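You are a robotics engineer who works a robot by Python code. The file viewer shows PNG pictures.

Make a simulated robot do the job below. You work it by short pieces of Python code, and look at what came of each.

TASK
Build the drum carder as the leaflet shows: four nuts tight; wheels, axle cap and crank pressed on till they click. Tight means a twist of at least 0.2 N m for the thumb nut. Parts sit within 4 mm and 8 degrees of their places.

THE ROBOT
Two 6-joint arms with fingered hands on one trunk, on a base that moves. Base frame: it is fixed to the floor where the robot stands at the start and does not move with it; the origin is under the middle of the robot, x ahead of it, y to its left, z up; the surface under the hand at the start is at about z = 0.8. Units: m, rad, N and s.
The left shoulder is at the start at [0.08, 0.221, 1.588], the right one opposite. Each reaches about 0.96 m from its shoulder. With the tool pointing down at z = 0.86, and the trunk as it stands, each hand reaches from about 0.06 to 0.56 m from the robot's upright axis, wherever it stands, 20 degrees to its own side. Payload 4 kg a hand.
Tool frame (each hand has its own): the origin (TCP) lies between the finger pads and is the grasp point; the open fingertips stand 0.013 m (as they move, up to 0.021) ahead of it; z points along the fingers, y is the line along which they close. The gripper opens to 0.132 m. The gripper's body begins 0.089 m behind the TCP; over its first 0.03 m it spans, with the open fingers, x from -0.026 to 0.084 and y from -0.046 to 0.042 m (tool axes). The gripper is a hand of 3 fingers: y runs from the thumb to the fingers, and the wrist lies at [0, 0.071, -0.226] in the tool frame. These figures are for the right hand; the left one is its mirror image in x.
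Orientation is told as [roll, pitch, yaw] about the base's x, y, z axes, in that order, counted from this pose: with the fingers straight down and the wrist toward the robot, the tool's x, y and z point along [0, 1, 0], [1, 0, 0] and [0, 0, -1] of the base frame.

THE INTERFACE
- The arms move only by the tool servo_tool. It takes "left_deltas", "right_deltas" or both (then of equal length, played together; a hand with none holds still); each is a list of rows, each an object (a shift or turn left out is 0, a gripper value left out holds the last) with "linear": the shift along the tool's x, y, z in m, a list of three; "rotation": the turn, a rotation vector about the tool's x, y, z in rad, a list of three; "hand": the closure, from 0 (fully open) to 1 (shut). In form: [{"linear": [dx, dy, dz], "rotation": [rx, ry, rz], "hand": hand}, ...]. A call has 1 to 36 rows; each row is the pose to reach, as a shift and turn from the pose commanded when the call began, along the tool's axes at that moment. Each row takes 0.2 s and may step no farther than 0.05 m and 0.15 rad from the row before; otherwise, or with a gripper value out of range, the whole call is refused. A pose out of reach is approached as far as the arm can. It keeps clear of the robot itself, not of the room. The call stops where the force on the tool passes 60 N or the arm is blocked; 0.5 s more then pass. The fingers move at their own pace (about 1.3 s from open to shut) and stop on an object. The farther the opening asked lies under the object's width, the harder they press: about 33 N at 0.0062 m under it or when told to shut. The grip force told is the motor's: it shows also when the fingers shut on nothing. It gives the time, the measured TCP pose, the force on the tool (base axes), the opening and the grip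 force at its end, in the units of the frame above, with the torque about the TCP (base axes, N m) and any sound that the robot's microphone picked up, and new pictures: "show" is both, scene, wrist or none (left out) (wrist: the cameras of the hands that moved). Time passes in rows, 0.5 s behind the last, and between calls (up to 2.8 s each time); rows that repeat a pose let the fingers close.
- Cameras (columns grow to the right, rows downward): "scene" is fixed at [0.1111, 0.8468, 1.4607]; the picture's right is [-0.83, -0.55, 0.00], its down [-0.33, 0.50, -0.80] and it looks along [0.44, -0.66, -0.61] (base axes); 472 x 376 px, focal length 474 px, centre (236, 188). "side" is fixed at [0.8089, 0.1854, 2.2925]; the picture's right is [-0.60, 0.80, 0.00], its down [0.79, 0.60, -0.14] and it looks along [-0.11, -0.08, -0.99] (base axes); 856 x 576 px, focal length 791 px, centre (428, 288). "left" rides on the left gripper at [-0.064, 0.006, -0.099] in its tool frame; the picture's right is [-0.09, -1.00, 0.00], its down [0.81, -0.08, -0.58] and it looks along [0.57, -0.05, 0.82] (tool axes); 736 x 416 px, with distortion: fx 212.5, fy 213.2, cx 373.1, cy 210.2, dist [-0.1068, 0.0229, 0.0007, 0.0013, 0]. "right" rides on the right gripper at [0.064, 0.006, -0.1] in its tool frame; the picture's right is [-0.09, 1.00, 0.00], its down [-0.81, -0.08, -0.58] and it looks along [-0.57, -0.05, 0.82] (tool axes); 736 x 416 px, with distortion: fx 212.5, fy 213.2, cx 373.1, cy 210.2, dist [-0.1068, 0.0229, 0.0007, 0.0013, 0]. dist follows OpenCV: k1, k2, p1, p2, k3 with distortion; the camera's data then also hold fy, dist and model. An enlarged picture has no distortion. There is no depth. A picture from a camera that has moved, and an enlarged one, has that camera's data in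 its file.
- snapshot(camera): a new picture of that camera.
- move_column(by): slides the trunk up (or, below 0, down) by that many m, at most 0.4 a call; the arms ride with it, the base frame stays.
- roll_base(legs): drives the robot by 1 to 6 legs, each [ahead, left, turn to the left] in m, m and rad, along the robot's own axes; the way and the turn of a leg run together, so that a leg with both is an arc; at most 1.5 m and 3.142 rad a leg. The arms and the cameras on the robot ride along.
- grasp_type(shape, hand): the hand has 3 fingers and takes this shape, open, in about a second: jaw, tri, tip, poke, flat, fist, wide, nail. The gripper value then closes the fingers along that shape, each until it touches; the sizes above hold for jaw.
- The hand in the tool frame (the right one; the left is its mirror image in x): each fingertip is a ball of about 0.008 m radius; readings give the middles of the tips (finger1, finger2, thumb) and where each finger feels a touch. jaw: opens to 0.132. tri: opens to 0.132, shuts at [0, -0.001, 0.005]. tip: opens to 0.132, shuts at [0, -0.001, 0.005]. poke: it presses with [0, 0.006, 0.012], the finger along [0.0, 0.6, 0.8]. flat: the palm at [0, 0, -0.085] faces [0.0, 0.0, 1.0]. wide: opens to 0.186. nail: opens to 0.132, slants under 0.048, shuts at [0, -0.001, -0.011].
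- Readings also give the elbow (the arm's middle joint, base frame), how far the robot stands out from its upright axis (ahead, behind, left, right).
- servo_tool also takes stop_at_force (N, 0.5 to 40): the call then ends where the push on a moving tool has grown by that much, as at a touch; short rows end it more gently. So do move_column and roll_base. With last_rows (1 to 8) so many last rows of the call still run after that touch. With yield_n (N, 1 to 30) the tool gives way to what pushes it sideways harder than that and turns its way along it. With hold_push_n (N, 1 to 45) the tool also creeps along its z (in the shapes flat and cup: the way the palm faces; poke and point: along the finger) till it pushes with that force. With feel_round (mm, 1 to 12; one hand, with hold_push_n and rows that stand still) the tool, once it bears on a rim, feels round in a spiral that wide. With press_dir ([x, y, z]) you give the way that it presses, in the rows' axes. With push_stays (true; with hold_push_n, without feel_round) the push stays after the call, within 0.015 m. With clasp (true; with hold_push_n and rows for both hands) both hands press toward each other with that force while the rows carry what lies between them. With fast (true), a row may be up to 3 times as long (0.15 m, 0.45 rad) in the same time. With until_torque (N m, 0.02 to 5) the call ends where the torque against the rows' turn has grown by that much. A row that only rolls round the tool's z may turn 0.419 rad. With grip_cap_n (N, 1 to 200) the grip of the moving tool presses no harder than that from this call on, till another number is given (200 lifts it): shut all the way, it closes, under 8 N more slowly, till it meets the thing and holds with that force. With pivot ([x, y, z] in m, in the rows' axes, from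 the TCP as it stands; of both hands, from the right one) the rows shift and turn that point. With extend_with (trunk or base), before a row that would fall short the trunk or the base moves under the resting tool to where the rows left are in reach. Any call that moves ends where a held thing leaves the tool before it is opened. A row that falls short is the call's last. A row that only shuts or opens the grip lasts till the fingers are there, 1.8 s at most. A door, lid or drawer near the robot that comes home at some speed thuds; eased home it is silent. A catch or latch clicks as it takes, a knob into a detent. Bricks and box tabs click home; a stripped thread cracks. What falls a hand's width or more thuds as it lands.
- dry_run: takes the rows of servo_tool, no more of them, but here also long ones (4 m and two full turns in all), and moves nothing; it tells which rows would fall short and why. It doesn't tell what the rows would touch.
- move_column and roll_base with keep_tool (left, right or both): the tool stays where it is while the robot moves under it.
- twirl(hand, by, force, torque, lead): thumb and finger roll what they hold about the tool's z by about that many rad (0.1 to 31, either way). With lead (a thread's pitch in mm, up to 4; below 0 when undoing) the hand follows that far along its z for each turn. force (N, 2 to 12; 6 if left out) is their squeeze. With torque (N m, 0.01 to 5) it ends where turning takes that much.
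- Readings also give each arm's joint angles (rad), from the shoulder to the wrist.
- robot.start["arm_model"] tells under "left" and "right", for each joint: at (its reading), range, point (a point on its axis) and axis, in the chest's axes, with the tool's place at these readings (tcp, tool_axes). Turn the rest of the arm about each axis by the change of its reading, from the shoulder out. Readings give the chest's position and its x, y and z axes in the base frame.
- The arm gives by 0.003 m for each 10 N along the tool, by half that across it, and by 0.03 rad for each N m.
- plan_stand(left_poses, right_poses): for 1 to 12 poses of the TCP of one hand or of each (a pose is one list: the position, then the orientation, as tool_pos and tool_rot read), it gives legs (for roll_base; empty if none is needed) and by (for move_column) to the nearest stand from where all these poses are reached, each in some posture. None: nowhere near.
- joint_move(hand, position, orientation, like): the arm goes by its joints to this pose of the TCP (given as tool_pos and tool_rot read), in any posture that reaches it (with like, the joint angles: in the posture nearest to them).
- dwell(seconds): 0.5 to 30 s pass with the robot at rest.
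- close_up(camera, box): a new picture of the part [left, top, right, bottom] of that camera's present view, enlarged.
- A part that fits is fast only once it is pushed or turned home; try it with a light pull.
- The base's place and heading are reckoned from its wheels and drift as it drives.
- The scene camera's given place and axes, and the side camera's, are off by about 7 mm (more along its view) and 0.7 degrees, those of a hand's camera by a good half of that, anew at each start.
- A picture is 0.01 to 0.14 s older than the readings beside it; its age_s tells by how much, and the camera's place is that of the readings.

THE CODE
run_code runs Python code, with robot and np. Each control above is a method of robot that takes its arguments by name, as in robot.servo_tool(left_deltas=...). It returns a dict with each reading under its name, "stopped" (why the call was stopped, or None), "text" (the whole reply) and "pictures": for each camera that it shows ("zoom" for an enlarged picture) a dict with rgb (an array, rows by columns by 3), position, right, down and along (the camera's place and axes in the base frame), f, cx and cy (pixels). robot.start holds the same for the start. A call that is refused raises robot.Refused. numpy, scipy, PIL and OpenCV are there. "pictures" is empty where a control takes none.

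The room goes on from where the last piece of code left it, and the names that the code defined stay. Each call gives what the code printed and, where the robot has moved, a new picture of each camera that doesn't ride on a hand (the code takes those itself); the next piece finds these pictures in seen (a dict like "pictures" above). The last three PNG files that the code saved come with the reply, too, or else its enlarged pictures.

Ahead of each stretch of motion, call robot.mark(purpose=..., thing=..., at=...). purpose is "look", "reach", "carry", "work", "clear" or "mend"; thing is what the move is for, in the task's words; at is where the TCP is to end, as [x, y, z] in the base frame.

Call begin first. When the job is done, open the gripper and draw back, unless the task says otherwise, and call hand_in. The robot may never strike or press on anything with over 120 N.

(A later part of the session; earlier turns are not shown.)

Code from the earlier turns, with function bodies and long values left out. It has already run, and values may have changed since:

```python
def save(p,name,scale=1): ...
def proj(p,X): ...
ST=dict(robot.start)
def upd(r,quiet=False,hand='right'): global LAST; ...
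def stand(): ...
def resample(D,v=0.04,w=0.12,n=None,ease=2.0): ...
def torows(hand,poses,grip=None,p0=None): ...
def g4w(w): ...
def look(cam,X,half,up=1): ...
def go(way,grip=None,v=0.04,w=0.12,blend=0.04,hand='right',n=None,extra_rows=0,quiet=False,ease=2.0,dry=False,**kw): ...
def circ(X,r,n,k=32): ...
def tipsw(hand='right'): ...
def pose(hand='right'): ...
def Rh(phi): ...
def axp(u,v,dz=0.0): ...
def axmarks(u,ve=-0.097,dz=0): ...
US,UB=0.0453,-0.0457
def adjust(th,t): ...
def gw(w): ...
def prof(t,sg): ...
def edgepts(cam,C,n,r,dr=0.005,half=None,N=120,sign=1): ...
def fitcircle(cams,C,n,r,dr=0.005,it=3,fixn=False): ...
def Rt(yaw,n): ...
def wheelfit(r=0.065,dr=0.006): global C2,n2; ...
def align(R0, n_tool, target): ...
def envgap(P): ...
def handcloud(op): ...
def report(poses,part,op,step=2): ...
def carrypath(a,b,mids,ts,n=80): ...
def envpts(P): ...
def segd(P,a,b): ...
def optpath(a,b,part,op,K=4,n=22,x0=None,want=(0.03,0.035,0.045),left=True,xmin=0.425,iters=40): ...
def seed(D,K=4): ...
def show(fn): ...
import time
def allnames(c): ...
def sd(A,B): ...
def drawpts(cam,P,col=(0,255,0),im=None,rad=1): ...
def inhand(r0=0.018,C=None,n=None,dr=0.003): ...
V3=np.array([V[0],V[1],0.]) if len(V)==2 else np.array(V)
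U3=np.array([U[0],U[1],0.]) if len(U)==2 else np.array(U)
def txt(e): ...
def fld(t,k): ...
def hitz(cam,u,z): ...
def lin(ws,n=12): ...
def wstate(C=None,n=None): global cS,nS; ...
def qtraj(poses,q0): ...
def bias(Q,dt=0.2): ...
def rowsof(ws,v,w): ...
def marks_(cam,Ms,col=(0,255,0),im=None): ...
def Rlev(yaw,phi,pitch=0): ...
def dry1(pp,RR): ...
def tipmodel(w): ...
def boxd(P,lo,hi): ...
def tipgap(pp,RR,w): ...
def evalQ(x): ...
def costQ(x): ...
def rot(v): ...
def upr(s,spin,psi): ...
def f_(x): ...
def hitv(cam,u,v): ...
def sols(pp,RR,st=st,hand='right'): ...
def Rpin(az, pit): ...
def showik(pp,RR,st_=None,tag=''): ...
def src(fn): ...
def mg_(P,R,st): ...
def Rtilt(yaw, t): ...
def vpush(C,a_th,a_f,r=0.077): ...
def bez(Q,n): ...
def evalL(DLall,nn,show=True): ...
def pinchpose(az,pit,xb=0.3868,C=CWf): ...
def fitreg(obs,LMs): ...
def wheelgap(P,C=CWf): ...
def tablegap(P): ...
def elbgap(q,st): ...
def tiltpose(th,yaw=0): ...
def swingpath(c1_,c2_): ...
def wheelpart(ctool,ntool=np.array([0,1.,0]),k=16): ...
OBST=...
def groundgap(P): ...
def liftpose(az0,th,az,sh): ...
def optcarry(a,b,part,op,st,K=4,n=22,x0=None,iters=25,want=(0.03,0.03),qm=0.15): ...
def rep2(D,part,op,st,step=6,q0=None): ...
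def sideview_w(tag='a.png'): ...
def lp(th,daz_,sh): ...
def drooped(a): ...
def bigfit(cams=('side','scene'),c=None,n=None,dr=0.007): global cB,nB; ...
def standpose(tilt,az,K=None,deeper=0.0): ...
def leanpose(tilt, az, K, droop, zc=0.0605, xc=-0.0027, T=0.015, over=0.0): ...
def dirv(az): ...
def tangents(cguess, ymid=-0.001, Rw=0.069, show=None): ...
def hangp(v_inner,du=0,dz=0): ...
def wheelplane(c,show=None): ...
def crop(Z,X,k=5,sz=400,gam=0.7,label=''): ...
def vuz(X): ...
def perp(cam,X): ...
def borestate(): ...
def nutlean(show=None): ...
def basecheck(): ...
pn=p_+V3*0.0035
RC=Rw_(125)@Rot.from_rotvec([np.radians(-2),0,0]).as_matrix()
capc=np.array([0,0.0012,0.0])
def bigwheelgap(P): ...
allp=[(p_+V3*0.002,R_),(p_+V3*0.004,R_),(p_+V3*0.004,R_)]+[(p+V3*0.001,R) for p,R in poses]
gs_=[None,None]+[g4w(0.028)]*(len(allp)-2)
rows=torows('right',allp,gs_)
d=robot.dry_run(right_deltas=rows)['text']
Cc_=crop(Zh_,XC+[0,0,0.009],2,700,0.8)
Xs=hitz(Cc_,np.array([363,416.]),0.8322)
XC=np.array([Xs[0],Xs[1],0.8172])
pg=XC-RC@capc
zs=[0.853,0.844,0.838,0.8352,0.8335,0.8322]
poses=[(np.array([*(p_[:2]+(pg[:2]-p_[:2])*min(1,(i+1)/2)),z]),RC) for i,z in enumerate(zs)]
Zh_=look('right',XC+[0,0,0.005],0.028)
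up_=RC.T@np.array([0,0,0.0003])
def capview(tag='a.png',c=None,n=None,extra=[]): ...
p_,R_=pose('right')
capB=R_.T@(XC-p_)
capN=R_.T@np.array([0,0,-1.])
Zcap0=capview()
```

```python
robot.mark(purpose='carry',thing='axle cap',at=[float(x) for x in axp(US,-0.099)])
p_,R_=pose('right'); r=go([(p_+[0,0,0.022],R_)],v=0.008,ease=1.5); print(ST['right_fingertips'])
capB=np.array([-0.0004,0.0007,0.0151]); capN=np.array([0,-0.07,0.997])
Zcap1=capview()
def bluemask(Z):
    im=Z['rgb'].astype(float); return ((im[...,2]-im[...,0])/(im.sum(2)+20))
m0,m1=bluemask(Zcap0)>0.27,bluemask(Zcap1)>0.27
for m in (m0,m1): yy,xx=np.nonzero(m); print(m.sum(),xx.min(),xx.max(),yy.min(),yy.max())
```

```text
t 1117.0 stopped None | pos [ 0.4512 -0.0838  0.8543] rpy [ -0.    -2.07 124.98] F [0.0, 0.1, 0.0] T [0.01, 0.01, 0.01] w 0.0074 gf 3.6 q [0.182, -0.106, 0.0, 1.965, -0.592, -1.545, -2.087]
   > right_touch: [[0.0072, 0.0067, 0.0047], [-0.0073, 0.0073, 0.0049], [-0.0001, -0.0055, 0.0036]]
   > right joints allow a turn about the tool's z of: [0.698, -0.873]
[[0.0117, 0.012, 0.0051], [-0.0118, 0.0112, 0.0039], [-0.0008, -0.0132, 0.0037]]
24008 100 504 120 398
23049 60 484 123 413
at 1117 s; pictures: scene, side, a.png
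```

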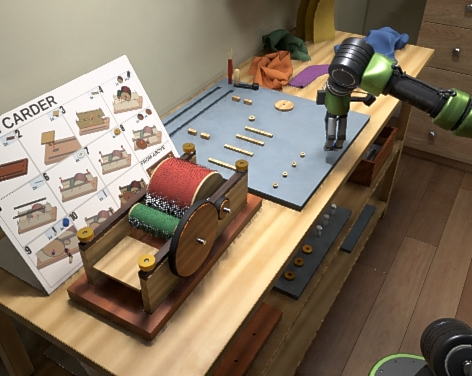

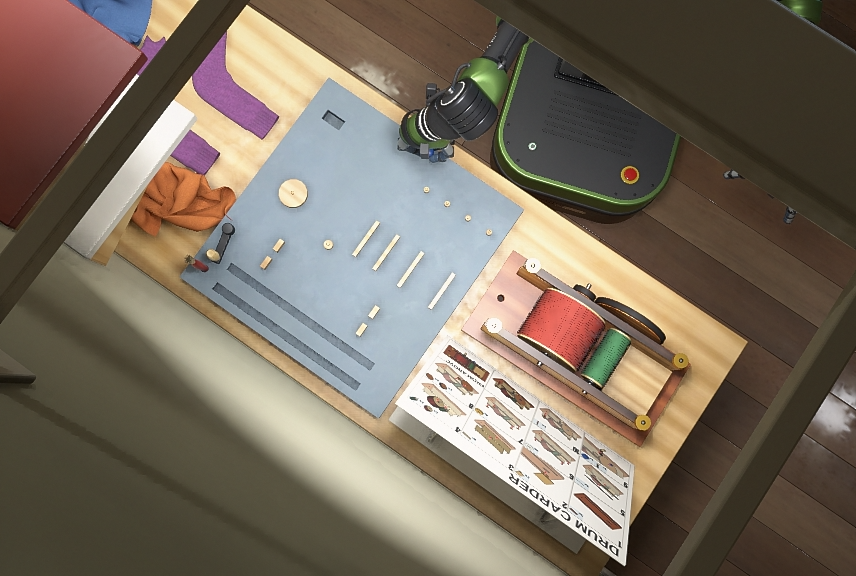

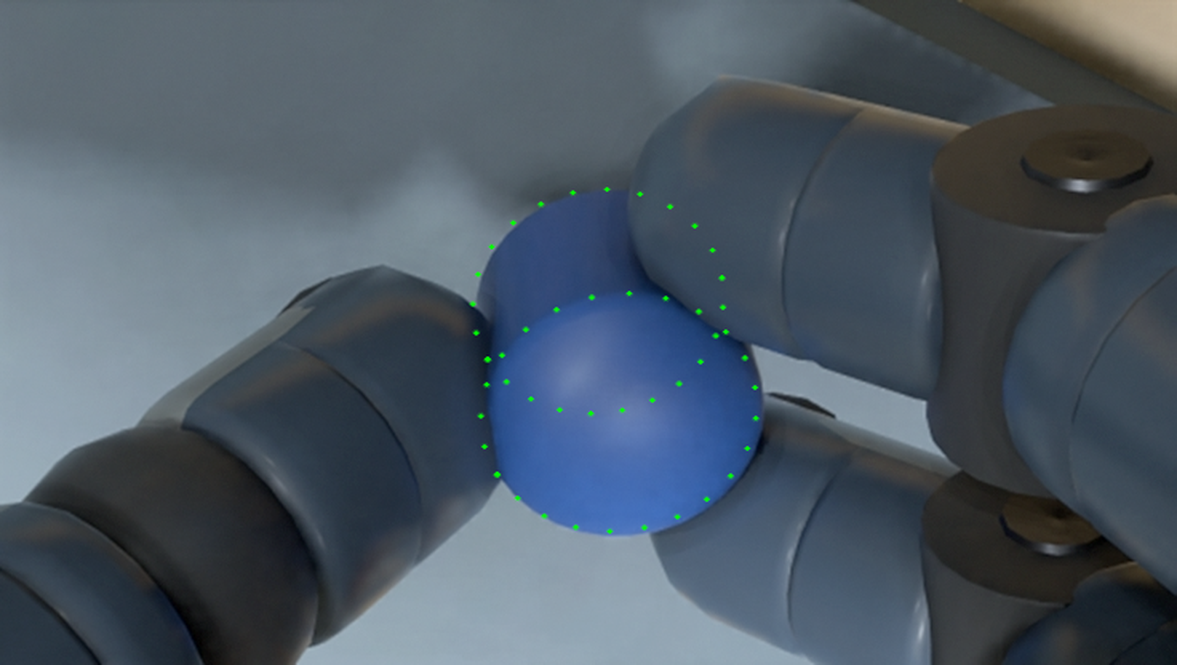

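```python
capB=np.array([-0.0004,0.0008,0.0151]); capN=np.array([0,-0.088,0.996]); capN/=np.linalg.norm(capN)
for ph in (-10,0,10,20,30,45):
    Rp_=align(Rh(ph),capN,V3); showik(axp(US,-0.113)-Rp_@capB,Rp_,None,'phi %d pre'%ph); showik(axp(US,-0.082)-Rp_@capB,Rp_,None,'       end')
RP=align(Rh(10),capN,V3); PP=axp(US+0.001,-0.1135)-RP@capB
partC=np.array(circ(capB,0.009,capN,6))
t0=time.time(); DCp,xCp=optcarry(pose('right'),(PP,RP),partC,0.012,stand(),want=(0.025,0.035)); print(time.time()-t0); rep2(DCp,partC,0.012,stand(),q0=ST['right_joint angles'])
```

```text
phi -10 pre [([-0.91, 0.22, 1.05, -1.82, -0.61, -2.91], 0.09)]
       end [([-0.85, 0.26, 0.99, -1.89, -0.56, -2.85], 0.15)]
phi 0 pre [([-0.91, 0.23, 1.01, -2.02, -0.66, -2.59], 0.41)]
       end [([-0.85, 0.27, 0.95, -2.1, -0.62, -2.52], 0.48)]
phi 10 pre [([-0.91, 0.25, 0.96, -2.17, -0.74, -2.31], 0.69)]
       end [([-0.85, 0.29, 0.9, -2.25, -0.71, -2.24], 0.61)]
phi 20 pre [([-0.91, 0.27, 0.9, -2.28, -0.85, -2.07], 0.58)]
       end [([-0.85, 0.32, 0.83, -2.36, -0.82, -2.0], 0.5)]
phi 30 pre [([-0.92, 0.3, 0.83, -2.35, -0.97, -1.87], 0.51)]
       end [([-0.85, 0.35, 0.76, -2.42, -0.95, -1.79], 0.44)]
phi 45 pre [([-0.92, 0.36, 0.71, -2.4, -1.17, -1.59], 0.46)]
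       end [([-0.86, 0.42, 0.61, -2.46, -1.16, -1.52], 0.4)]
cost 0.102
27.0710289478302
margin 0.47
0 [ 0.451 -0.084  0.854] z [-0.02  0.03 -1.  ] y_z 0.04 part 0.002 0.233 hand 0.003 0.196 arm 0.21 elb 0.092 [ 0.18 -0.11  1.96 -0.59 -1.54 -2.09]
6 [ 0.455 -0.061  0.862] z [-0.01 -0.12 -0.99] y_z -0.08 part 0.012 0.213 hand 0.012 0.176 arm 0.17 elb 0.097 [ 0.04 -0.1   1.94 -0.73 -1.54 -2.13]
12 [ 0.458 -0.038  0.868] z [ 0.03 -0.26 -0.96] y_z -0.19 part 0.032 0.193 hand 0.029 0.155 arm 0.15 elb 0.100 [-0.1  -0.09  1.91 -0.86 -1.52 -2.16]
18 [ 0.459 -0.014  0.874] z [ 0.1  -0.39 -0.92] y_z -0.29 part 0.038 0.172 hand 0.031 0.122 arm 0.13 elb 0.102 [-0.24 -0.08  1.86 -1.   -1.51 -2.19]
24 [0.457 0.012 0.878] z [ 0.2  -0.5  -0.84] y_z -0.38 part 0.043 0.151 hand 0.033 0.096 arm 0.12 elb 0.102 [-0.37 -0.07  1.8  -1.13 -1.48 -2.22]
30 [0.453 0.04  0.883] z [ 0.31 -0.58 -0.75] y_z -0.45 part 0.048 0.130 hand 0.035 0.074 arm 0.14 elb 0.102 [-0.49 -0.07  1.74 -1.26 -1.45 -2.24]
36 [0.447 0.07  0.887] z [ 0.44 -0.62 -0.65] y_z -0.50 part 0.053 0.107 hand 0.037 0.065 arm 0.16 elb 0.101 [-0.61 -0.07  1.67 -1.39 -1.42 -2.26]
42 [0.44  0.104 0.891] z [ 0.57 -0.62 -0.53] y_z -0.53 part 0.058 0.088 hand 0.040 0.048 arm 0.18 elb 0.100 [-0.72 -0.06  1.59 -1.51 -1.37 -2.27]
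48 [0.433 0.141 0.895] z [ 0.7  -0.58 -0.41] y_z -0.54 part 0.063 0.076 hand 0.046 0.046 arm 0.19 elb 0.100 [-0.81 -0.05  1.51 -1.63 -1.32 -2.28]
54 [0.427 0.182 0.898] z [ 0.81 -0.51 -0.3 ] y_z -0.52 part 0.082 0.065 hand 0.057 0.055 arm 0.21 elb 0.100 [-0.88 -0.02  1.42 -1.74 -1.24 -2.29]
60 [0.425 0.227 0.9  ] z [ 0.89 -0.41 -0.2 ] y_z -0.47 part 0.087 0.064 hand 0.058 0.052 arm 0.22 elb 0.102 [-0.92  0.02  1.32 -1.85 -1.15 -2.3 ]
66 [0.425 0.276 0.901] z [ 0.95 -0.29 -0.11] y_z -0.40 part 0.089 0.041 hand 0.060 0.032 arm 0.22 elb 0.107 [-0.94  0.08  1.21 -1.95 -1.04 -2.31]
72 [0.43  0.329 0.901] z [ 0.99 -0.16 -0.05] y_z -0.31 part 0.090 0.035 hand 0.063 0.037 arm 0.21 elb 0.118 [-0.94  0.15  1.1  -2.06 -0.92 -2.31]
78 [0.438 0.385 0.9  ] z [ 1.   -0.04 -0.02] y_z -0.19 part 0.091 0.018 hand 0.058 0.018 arm 0.20 elb 0.136 [-0.92  0.23  0.98 -2.16 -0.77 -2.31]
79 [0.44  0.394 0.9  ] z [ 1.   -0.01 -0.02] y_z -0.17 part 0.091 0.016 hand 0.056 0.017 arm 0.19 elb 0.140 [-0.91  0.25  0.96 -2.17 -0.74 -2.31]
at 1117 s; pictures: none, as the robot has not moved
```

```python
OBST=OBST[1:]
tt_=np.linspace(0,1,len(DCp)); DCq=[(p+np.array([0,0,0.012*np.sin(np.pi*min(1,t/0.5))**1 if t<0.5 else 0]),R) for (p,R),t in zip(DCp,tt_)]
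poses=resample(DCq,0.034,0.11,None,3); print(len(poses), min(groundgap(p+handcloud(0.012)@R.T).min() for p,R in poses))
rows=torows('right',poses); d=robot.dry_run(right_deltas=rows)['text']; print(d[:40]); assert d.startswith('every row')
r=upd(robot.servo_tool(right_deltas=rows)); print(ST['right_fingertips'])
Zcap2=capview(extra=[circ(axp(US,-0.0955),0.004,V3,16),circ(axp(US,-0.083),0.005,V3,16)])
p_,R_=pose('right'); Xo=p_+R_@capB
ZS2=crop(look('scene',axp(US,-0.105),0.03),axp(US,-0.105),3,900,0.6); save(marks_(ZS2,[circ(Xo,0.00875,R_@capN,24),circ(axp(US,-0.0955),0.004,V3,16)]),'b.png')
ZD2=crop(look('side',axp(US,-0.105),0.03),axp(US,-0.105),2,900,0.6); save(marks_(ZD2,[circ(Xo,0.00875,R_@capN,24),circ(axp(US,-0.0955),0.004,V3,16)]),'c.png')
```

```text
28 0.023642102983362556
every row is in reach
right fingertips a
t 1124.0 stopped None | pos [0.4412 0.3948 0.9021] rpy [ 89.39  10.34 -91.21] F [-0.1, -1.0, 0.2] T [0.0, 0.0, -0.01] w 0.0073 gf 3.7 q [-0.911, 0.255, 0.0, 0.963, -2.173, -0.744, -2.316]
   > right_touch: [[0.0076, 0.0073, 0.004], [-0.0066, 0.0069, 0.0052], [0.0002, -0.0056, 0.0045]]
   > right joints allow a turn about the tool's z of: [0.698, -0.349]
[[0.0117, 0.012, 0.0051], [-0.0118, 0.0112, 0.0039], [-0.0008, -0.0132, 0.0037]]
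at 1124 s; pictures: scene, side, a.png, b.png, c.png
```

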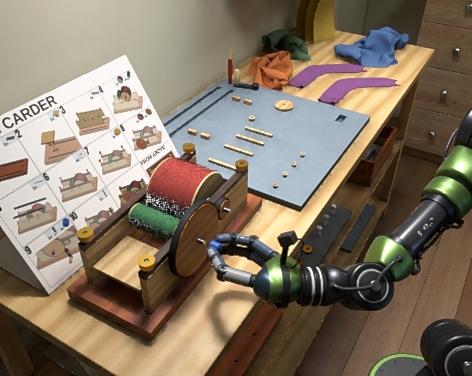

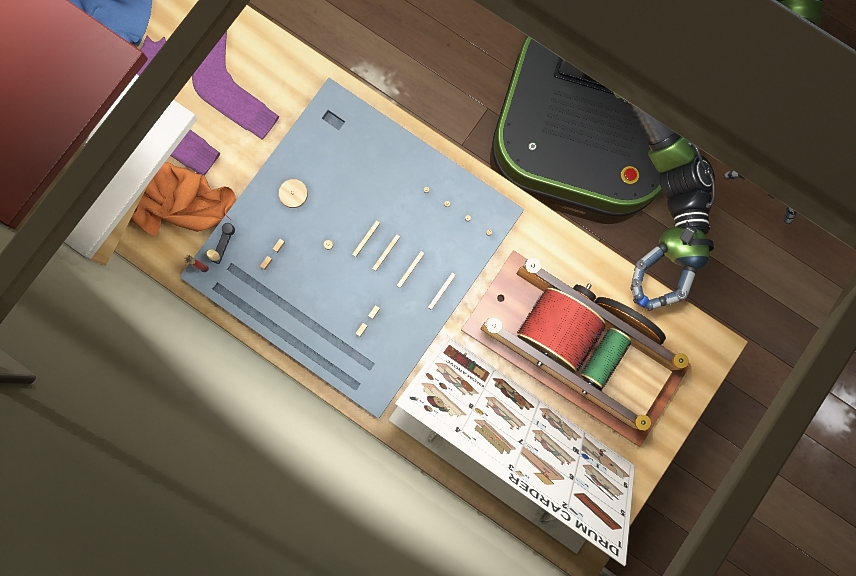

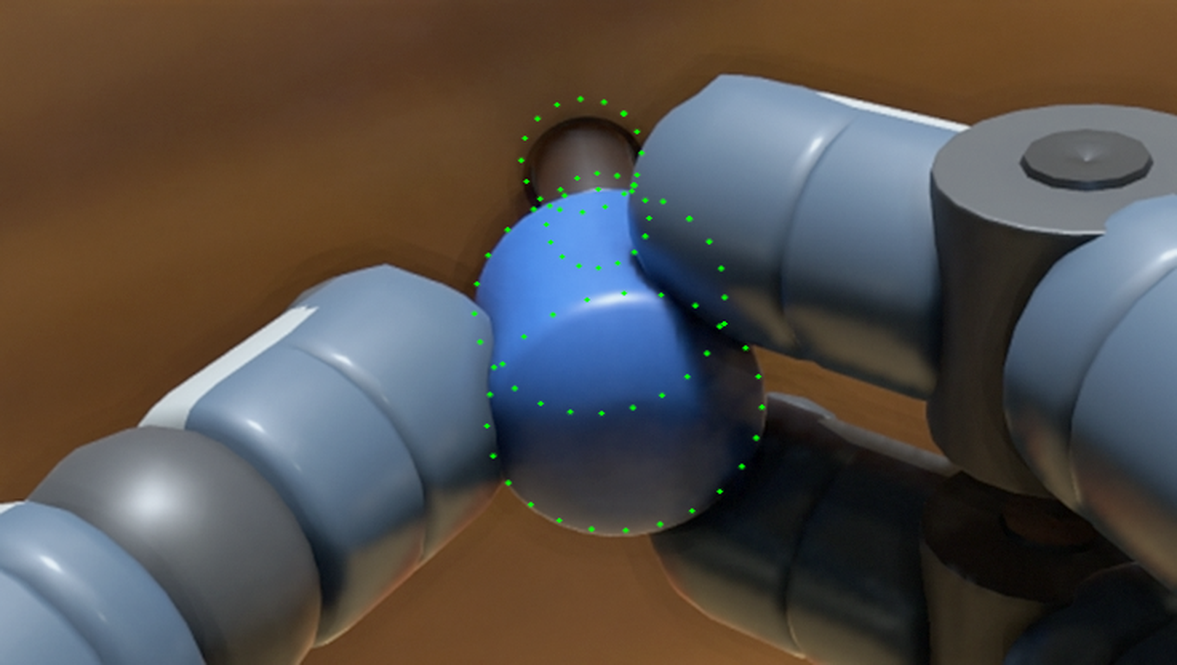

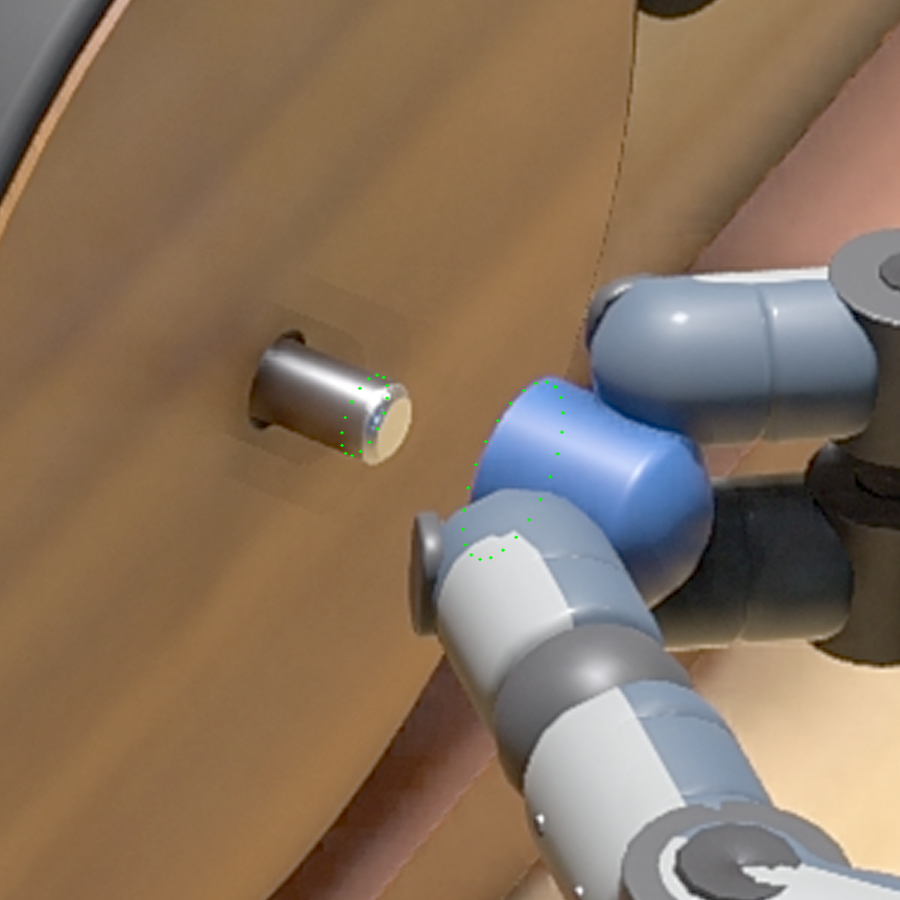

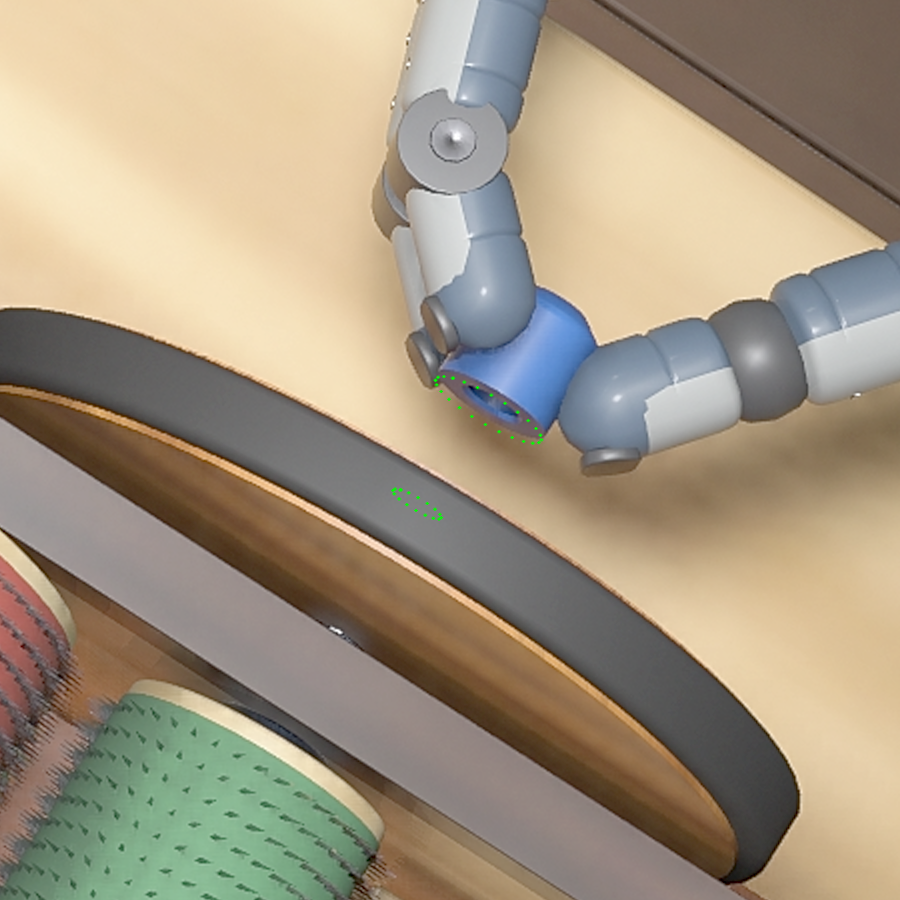

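```python
o_=vuz(Xo); print('cap opening (v,u,z)',o_.round(4),'axis',np.round([(R_@capN)@U3,(R_@capN)[2]],3))
for vt in (-0.0955,-0.0965):
    tS_=vuz(hitv(ZS2,np.array([382,423.5]),vt)); tH_=vuz(hitv(Zcap2,np.array([587,173])/1.6,vt+0.0122))
    print(vt,'scene tip',tS_.round(4),'hand hole',tH_.round(4))
cS_=vuz(hitv(ZS2,proj(ZS2,Xo)+np.array([2.5,0]),o_[0])); print('scene cap',cS_.round(4))
eS=perp(ZS2,axp(US,-0.1)); print('scene perp offset',eS,eS@(tS_-cS_)[1:])
def edge_dir(Z,pa,pb,X):
    a=np.array(pb,float)-pa; b=proj(Z,X+V3*0.01)-proj(Z,X); return np.degrees(np.arctan2(a[1],a[0])-np.arctan2(-b[1],-b[0]))
ZS3=crop(look('scene',Xo,0.015),Xo-V3*0.006,7,800,0.7); save(marks_(ZS3,[circ(Xo,0.00875,V3,40),circ(Xo-V3*0.015,0.00875,V3,40)]),'a.png')
ZD3=crop(look('side',Xo,0.015),Xo-V3*0.006,5,800,0.7); save(marks_(ZD3,[circ(Xo,0.00875,V3,40),circ(Xo-V3*0.015,0.00875,V3,40)]),'b.png')
```

```text
cap opening (v,u,z) [-0.1127  0.0465  0.9014] axis [-0.005  0.005]
-0.0955 scene tip [-0.0955  0.0424  0.8958] hand hole [-0.0833  0.0452  0.8978]
-0.0965 scene tip [-0.0965  0.0439  0.8975] hand hole [-0.0843  0.0452  0.8983]
scene cap [-0.1127  0.0461  0.9011]
scene perp offset [ 0.76038165 -0.64947652] 0.0006790095422967349
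at 1124 s; pictures: a.png, b.png
```

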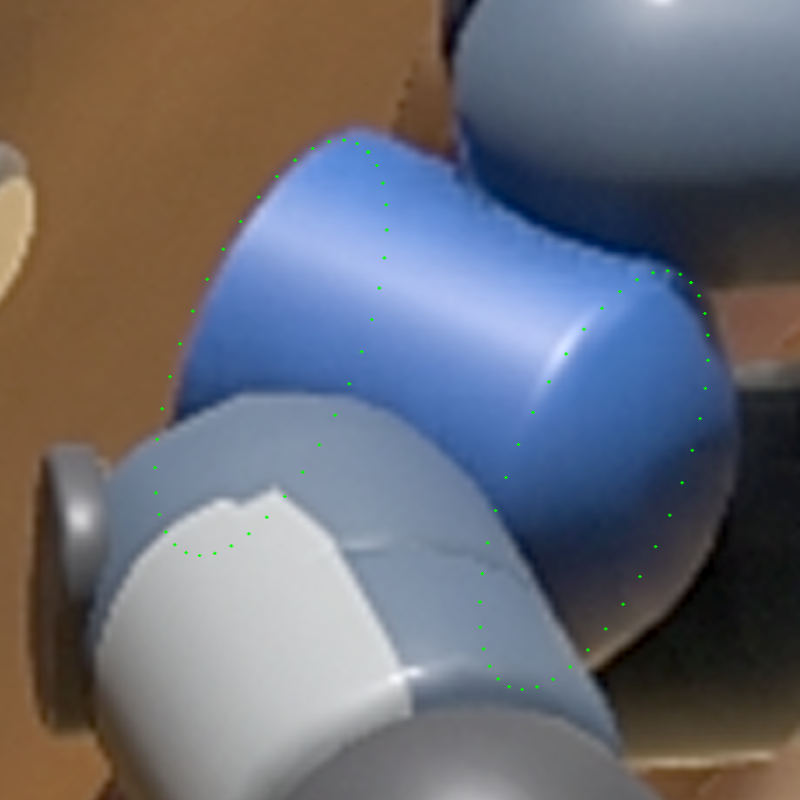

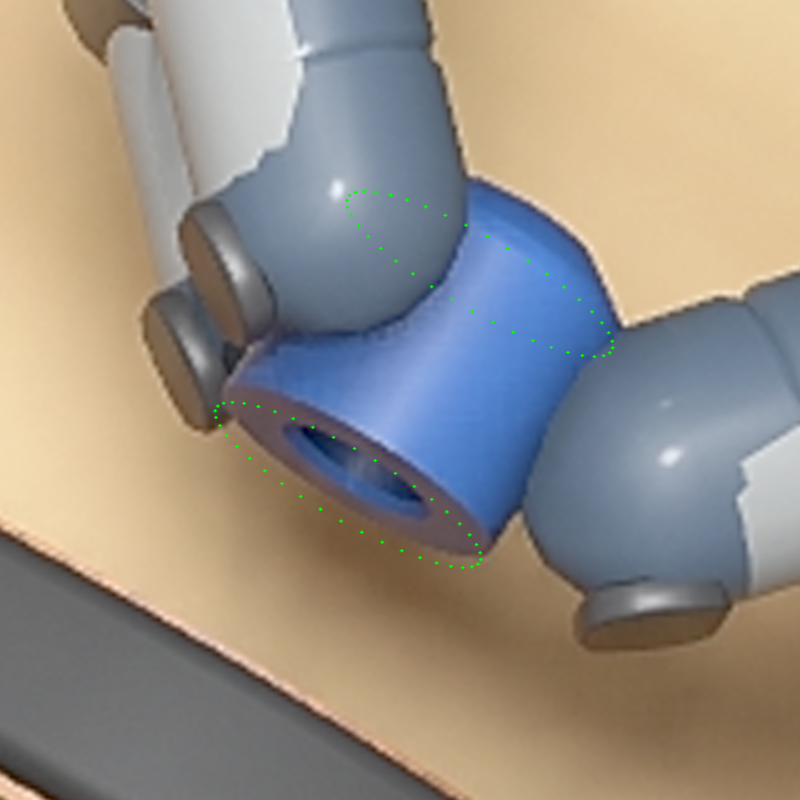

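```python
p_,R_=pose('right'); cor=-U3*0.0013+np.array([0,0,-0.0026])
steps=[0.003,0.008,0.012,0.014]+list(0.014+0.0015*np.arange(1,11))
poses=[(p_+cor*min(1,(i+1)/2)+V3*s,R_) for i,s in enumerate(steps)]
r=upd(robot.servo_tool(right_deltas=torows('right',poses),stop_at_force=2.5)); print(ST['right_fingertips'])
def capstate():
    p,R=pose('right'); F=np.array(ST['right_force']); print('  cap opening (v,u,z)',vuz(p+R@capB).round(4),'F (v,u,z)',np.round([F@V3,F@U3,F[2]],1))
capstate(); Zcap3=capview()
save(crop(look('scene',axp(US,-0.095),0.02),axp(US,-0.095),5,800,0.6),'b.png')
```

```text
t 1127.3 stopped None | pos [0.469  0.3969 0.9011] rpy [ 89.36  10.21 -91.3 ] F [-1.4, -0.5, -0.2] T [-0.01, 0.0, 0.0] w 0.0072 gf 4.1 q [-0.852, 0.297, 0.0, 0.895, -2.255, -0.716, -2.236]
   > right_touch: [[0.0071, 0.0068, 0.0048], [-0.0064, 0.0069, 0.0045], [0.0003, -0.0081, 0.0039]]
   > right joints allow a turn about the tool's z of: [0.524, -0.349]
[[0.0117, 0.012, 0.0051], [-0.0118, 0.0112, 0.0039], [-0.0008, -0.0132, 0.0037]]
  cap opening (v,u,z) [-0.0848  0.0465  0.9004] F (v,u,z) [-1.4 -0.4 -0.2]
at 1127 s; pictures: scene, side, a.png, b.png
```

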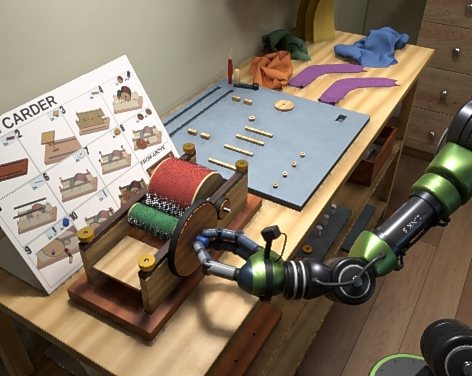

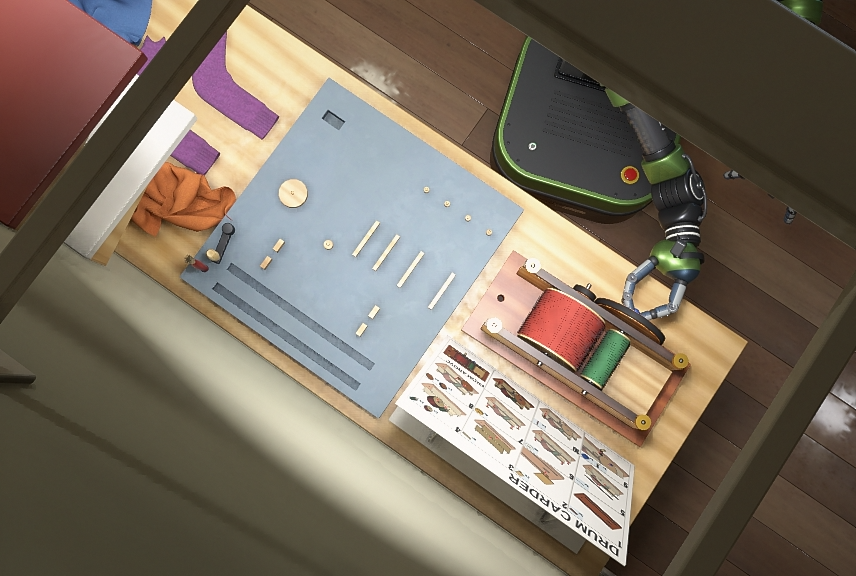

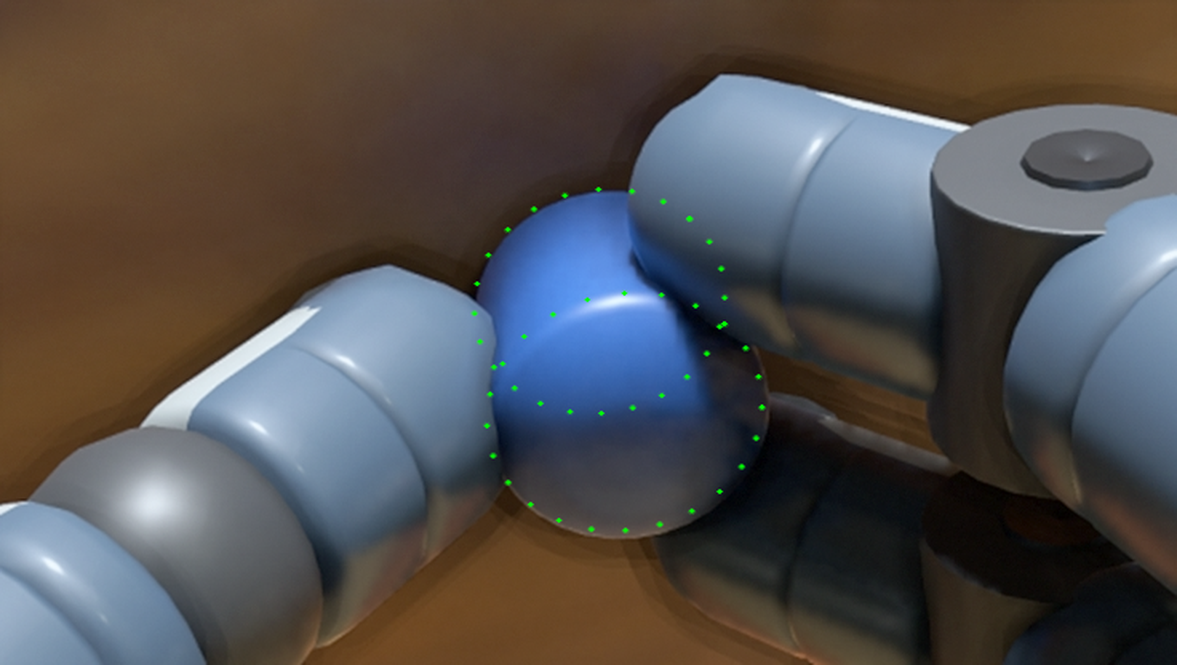

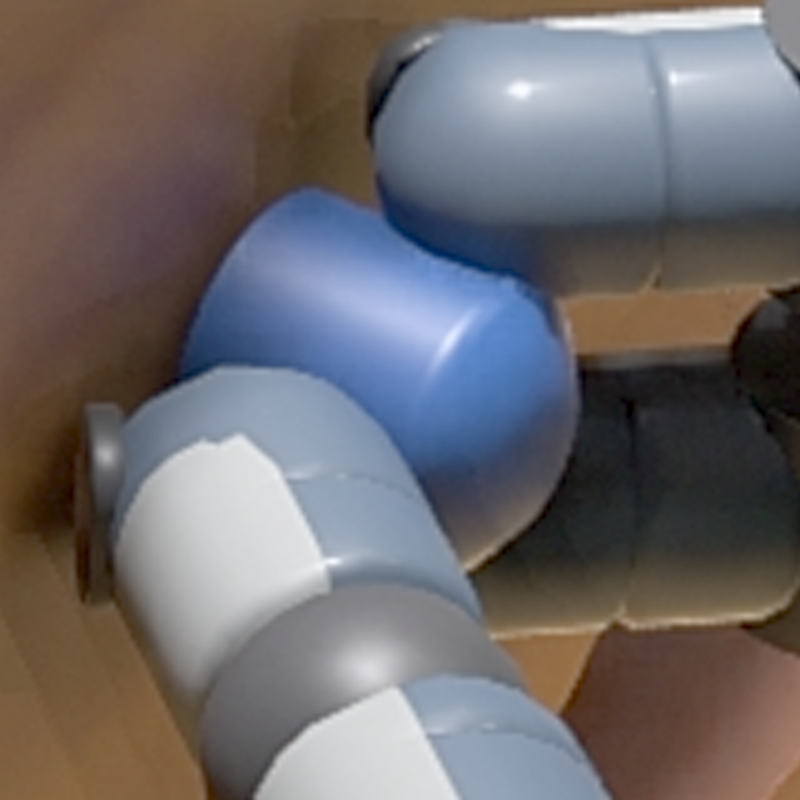

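```python
p_,R_=pose('right')
robot.mark(purpose='work',thing='axle cap',at=[float(x) for x in p_+V3*0.003])
poses=[(p_,R_)]+[(p_+V3*s,R_) for s in 0.0007*np.arange(1,11)]
r=upd(robot.servo_tool(right_deltas=torows('right',poses,1.0),stop_at_force=8,grip_cap_n=9)); print(ST['right_fingertips']); capstate(); Zcap4=capview()
save(crop(look('scene',axp(US,-0.095),0.02),axp(US,-0.095),5,800,0.6),'b.png')
```

```text
t 1130.2 stopped stopped in row 11 (right hand): the force on the tool changed by as much as was asked; the commanded pose now lies on the row's line, as far along as the tool got | pos [0.4725 0.397  0.8998] rpy [ 89.58  10.3  -91.04] F [-4.5, -0.2, 1.6] T [0.01, 0.0, 0.0] w 0.0078 gf 9.3 q [-0.846, 0.304, 0.0, 0.883, -2.267, -0.716, -2.224]
   > right_touch: [[0.0079, 0.007, 0.0056], [-0.0072, 0.0075, 0.0044], [0.0, -0.0055, 0.0033]]
   > right joints allow a turn about the tool's z of: [0.524, -0.349]
   > stopped in row 11 (right hand): the force on the tool changed by as much as was asked; the commanded pose now lies on the row's line, as far along as the tool got
[[0.0116, 0.0108, 0.005], [-0.0118, 0.0112, 0.0039], [0.0002, -0.0115, 0.0027]]
  cap opening (v,u,z) [-0.0813  0.0465  0.8992] F (v,u,z) [-4.5  0.1  1.6]
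at 1130 s; pictures: scene, side, a.png, b.png
```

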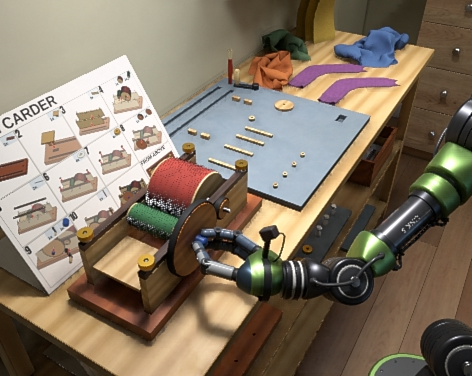

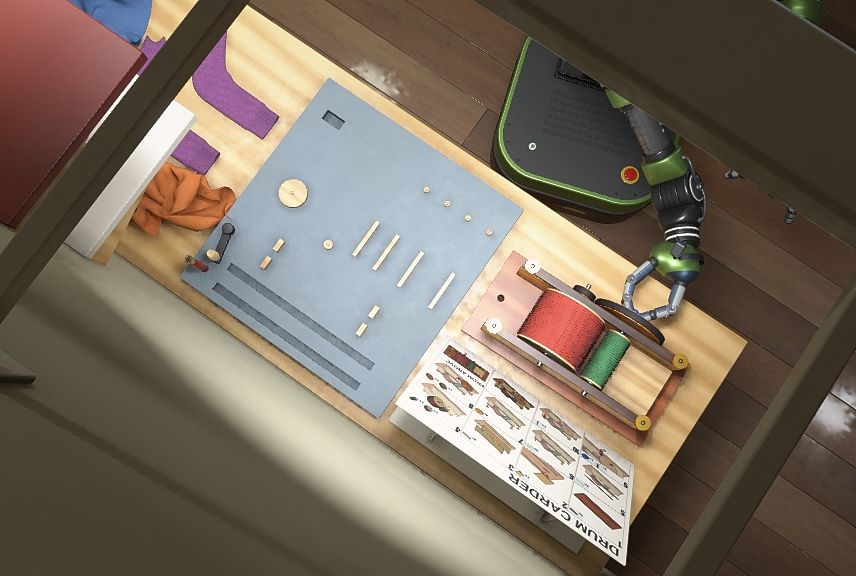

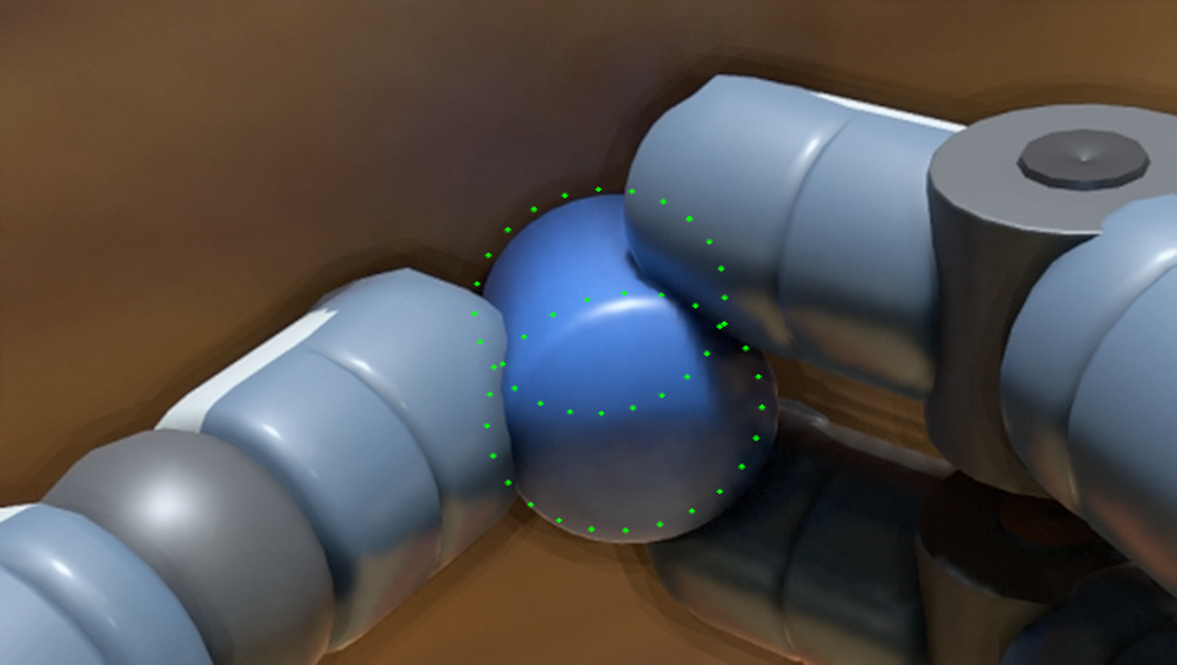

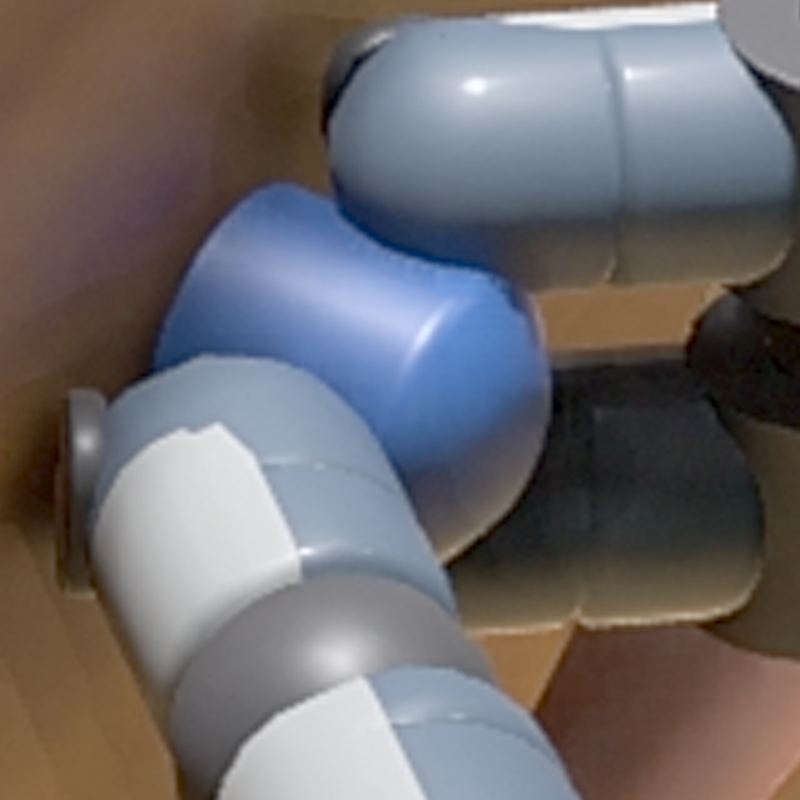

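```python
p_,R_=pose('right'); gop=g4w(0.0125)
pb_=p_-V3*0.0058+np.array([0,0,0.0004])
poses=[(p_-V3*0.002,R_),(p_-V3*0.002,R_),(pb_,R_),(pb_,R_),(pb_,R_),(pb_,R_)]
r=upd(robot.servo_tool(right_deltas=torows('right',poses,[1.0,gop,gop,gop,1.0,1.0]),grip_cap_n=11)); print(ST['right_fingertips']); capstate(); Zcap5=capview()
save(crop(look('scene',axp(US,-0.095),0.02),axp(US,-0.095),5,800,0.6),'b.png')
```

```text
t 1132.7 stopped None | pos [0.468  0.3953 0.8999] rpy [ 89.34  10.2  -91.11] F [1.1, 0.7, -0.8] T [0.0, 0.0, 0.0] w 0.0094 gf 11.1 q [-0.855, 0.291, 0.0, 0.902, -2.248, -0.716, -2.243]
   > right_touch: [[0.0079, 0.006, 0.0036], [-0.0075, 0.0062, 0.0041], [-0.0004, -0.0058, 0.0029]]
   > right joints allow a turn about the tool's z of: [0.524, -0.349]
[[0.0132, 0.0098, 0.0057], [-0.0122, 0.01, 0.0053], [0.0005, -0.0132, 0.002]]
  cap opening (v,u,z) [-0.0859  0.0451  0.8992] F (v,u,z) [ 1.1  0.6 -0.8]
at 1133 s; pictures: scene, side, a.png, b.png
```

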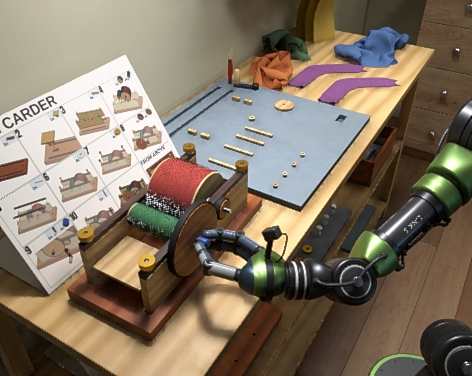

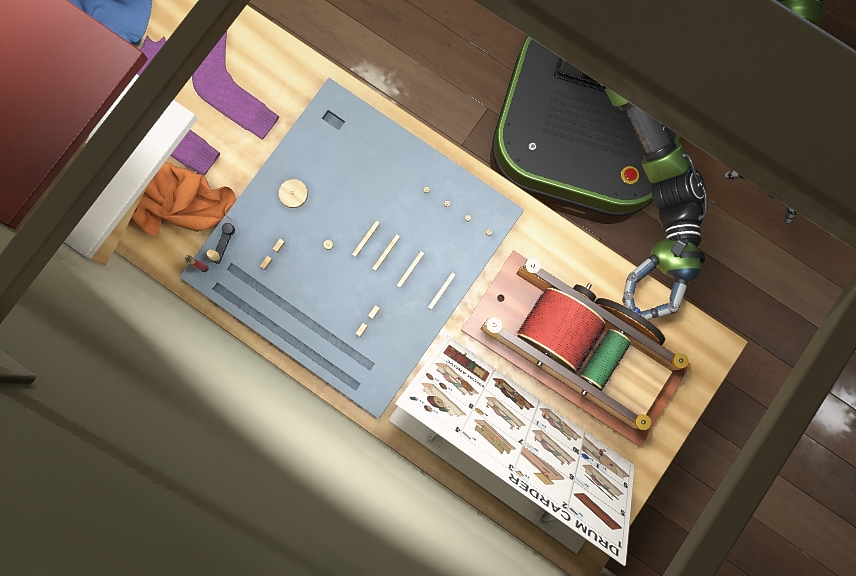

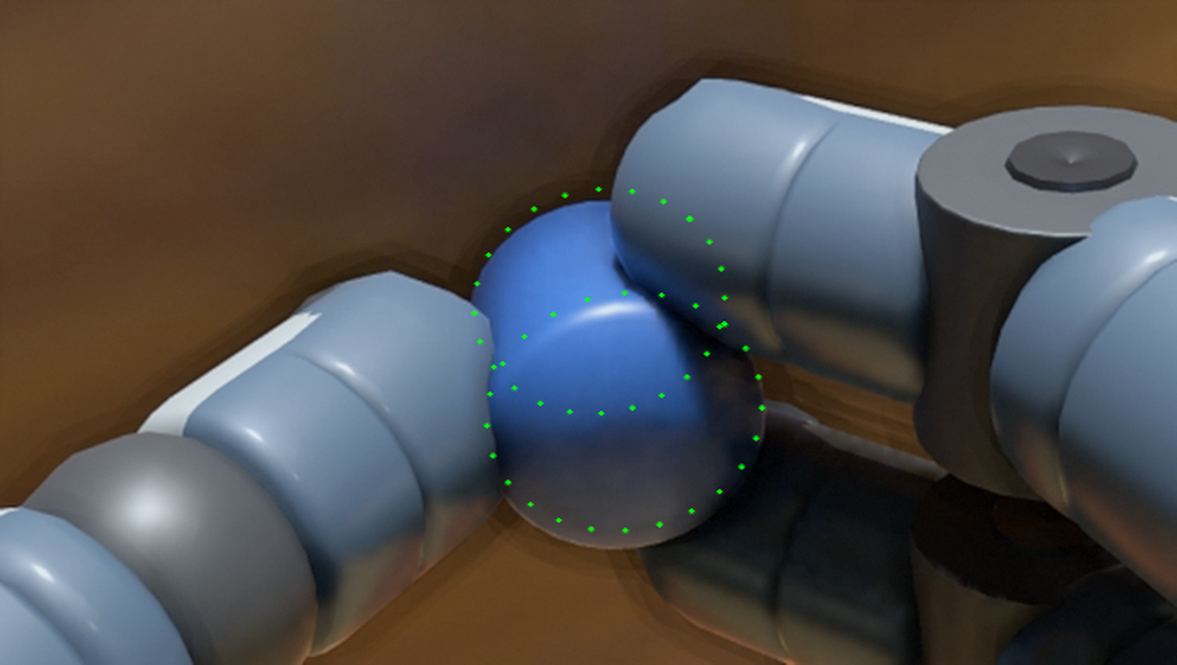

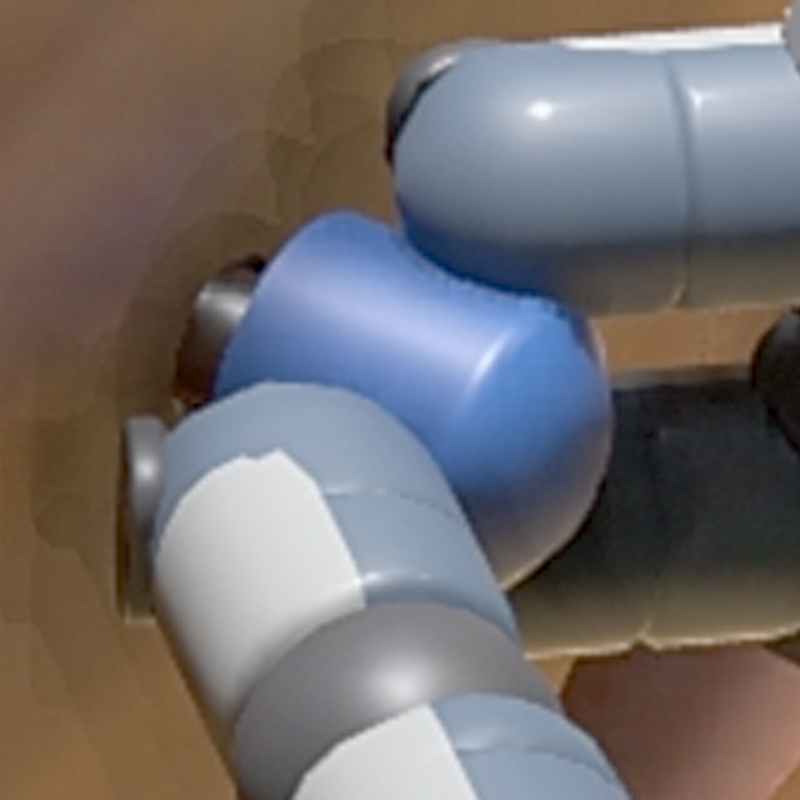

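```python
p_,R_=pose('right'); gop=g4w(0.021)
pb_=p_-V3*0.0027
poses=[(p_,R_),(pb_,R_),(pb_,R_),(pb_,R_),(pb_,R_),(pb_,R_)]
r=upd(robot.servo_tool(right_deltas=torows('right',poses,[gop,gop,gop,1.0,1.0,1.0]),grip_cap_n=8)); print(ST['right_fingertips']); capstate(); Zcap6=capview()
save(crop(look('scene',axp(US,-0.095),0.02),axp(US,-0.095),5,800,0.6),'b.png')
```

```text
t 1135.7 stopped None | pos [0.465  0.3965 0.8995] rpy [ 89.31  10.22 -91.2 ] F [-0.5, 0.1, 0.0] T [0.01, 0.01, 0.03] w 0.0075 gf 5.4 q [-0.86, 0.29, 0.0, 0.908, -2.243, -0.719, -2.248]
   > right_touch: [[0.0066, 0.0084, 0.0043], [-0.0067, 0.0094, 0.0054], [-0.0001, -0.0054, 0.0041]]
   > right joints allow a turn about the tool's z of: [0.524, -0.349]
[[0.0114, 0.0129, 0.0048], [-0.0122, 0.0133, 0.0048], [0.0, -0.0119, 0.0042]]
  cap opening (v,u,z) [-0.0888  0.0465  0.8988] F (v,u,z) [-0.5  0.1  0. ]
at 1136 s; pictures: scene, side, a.png, b.png
```

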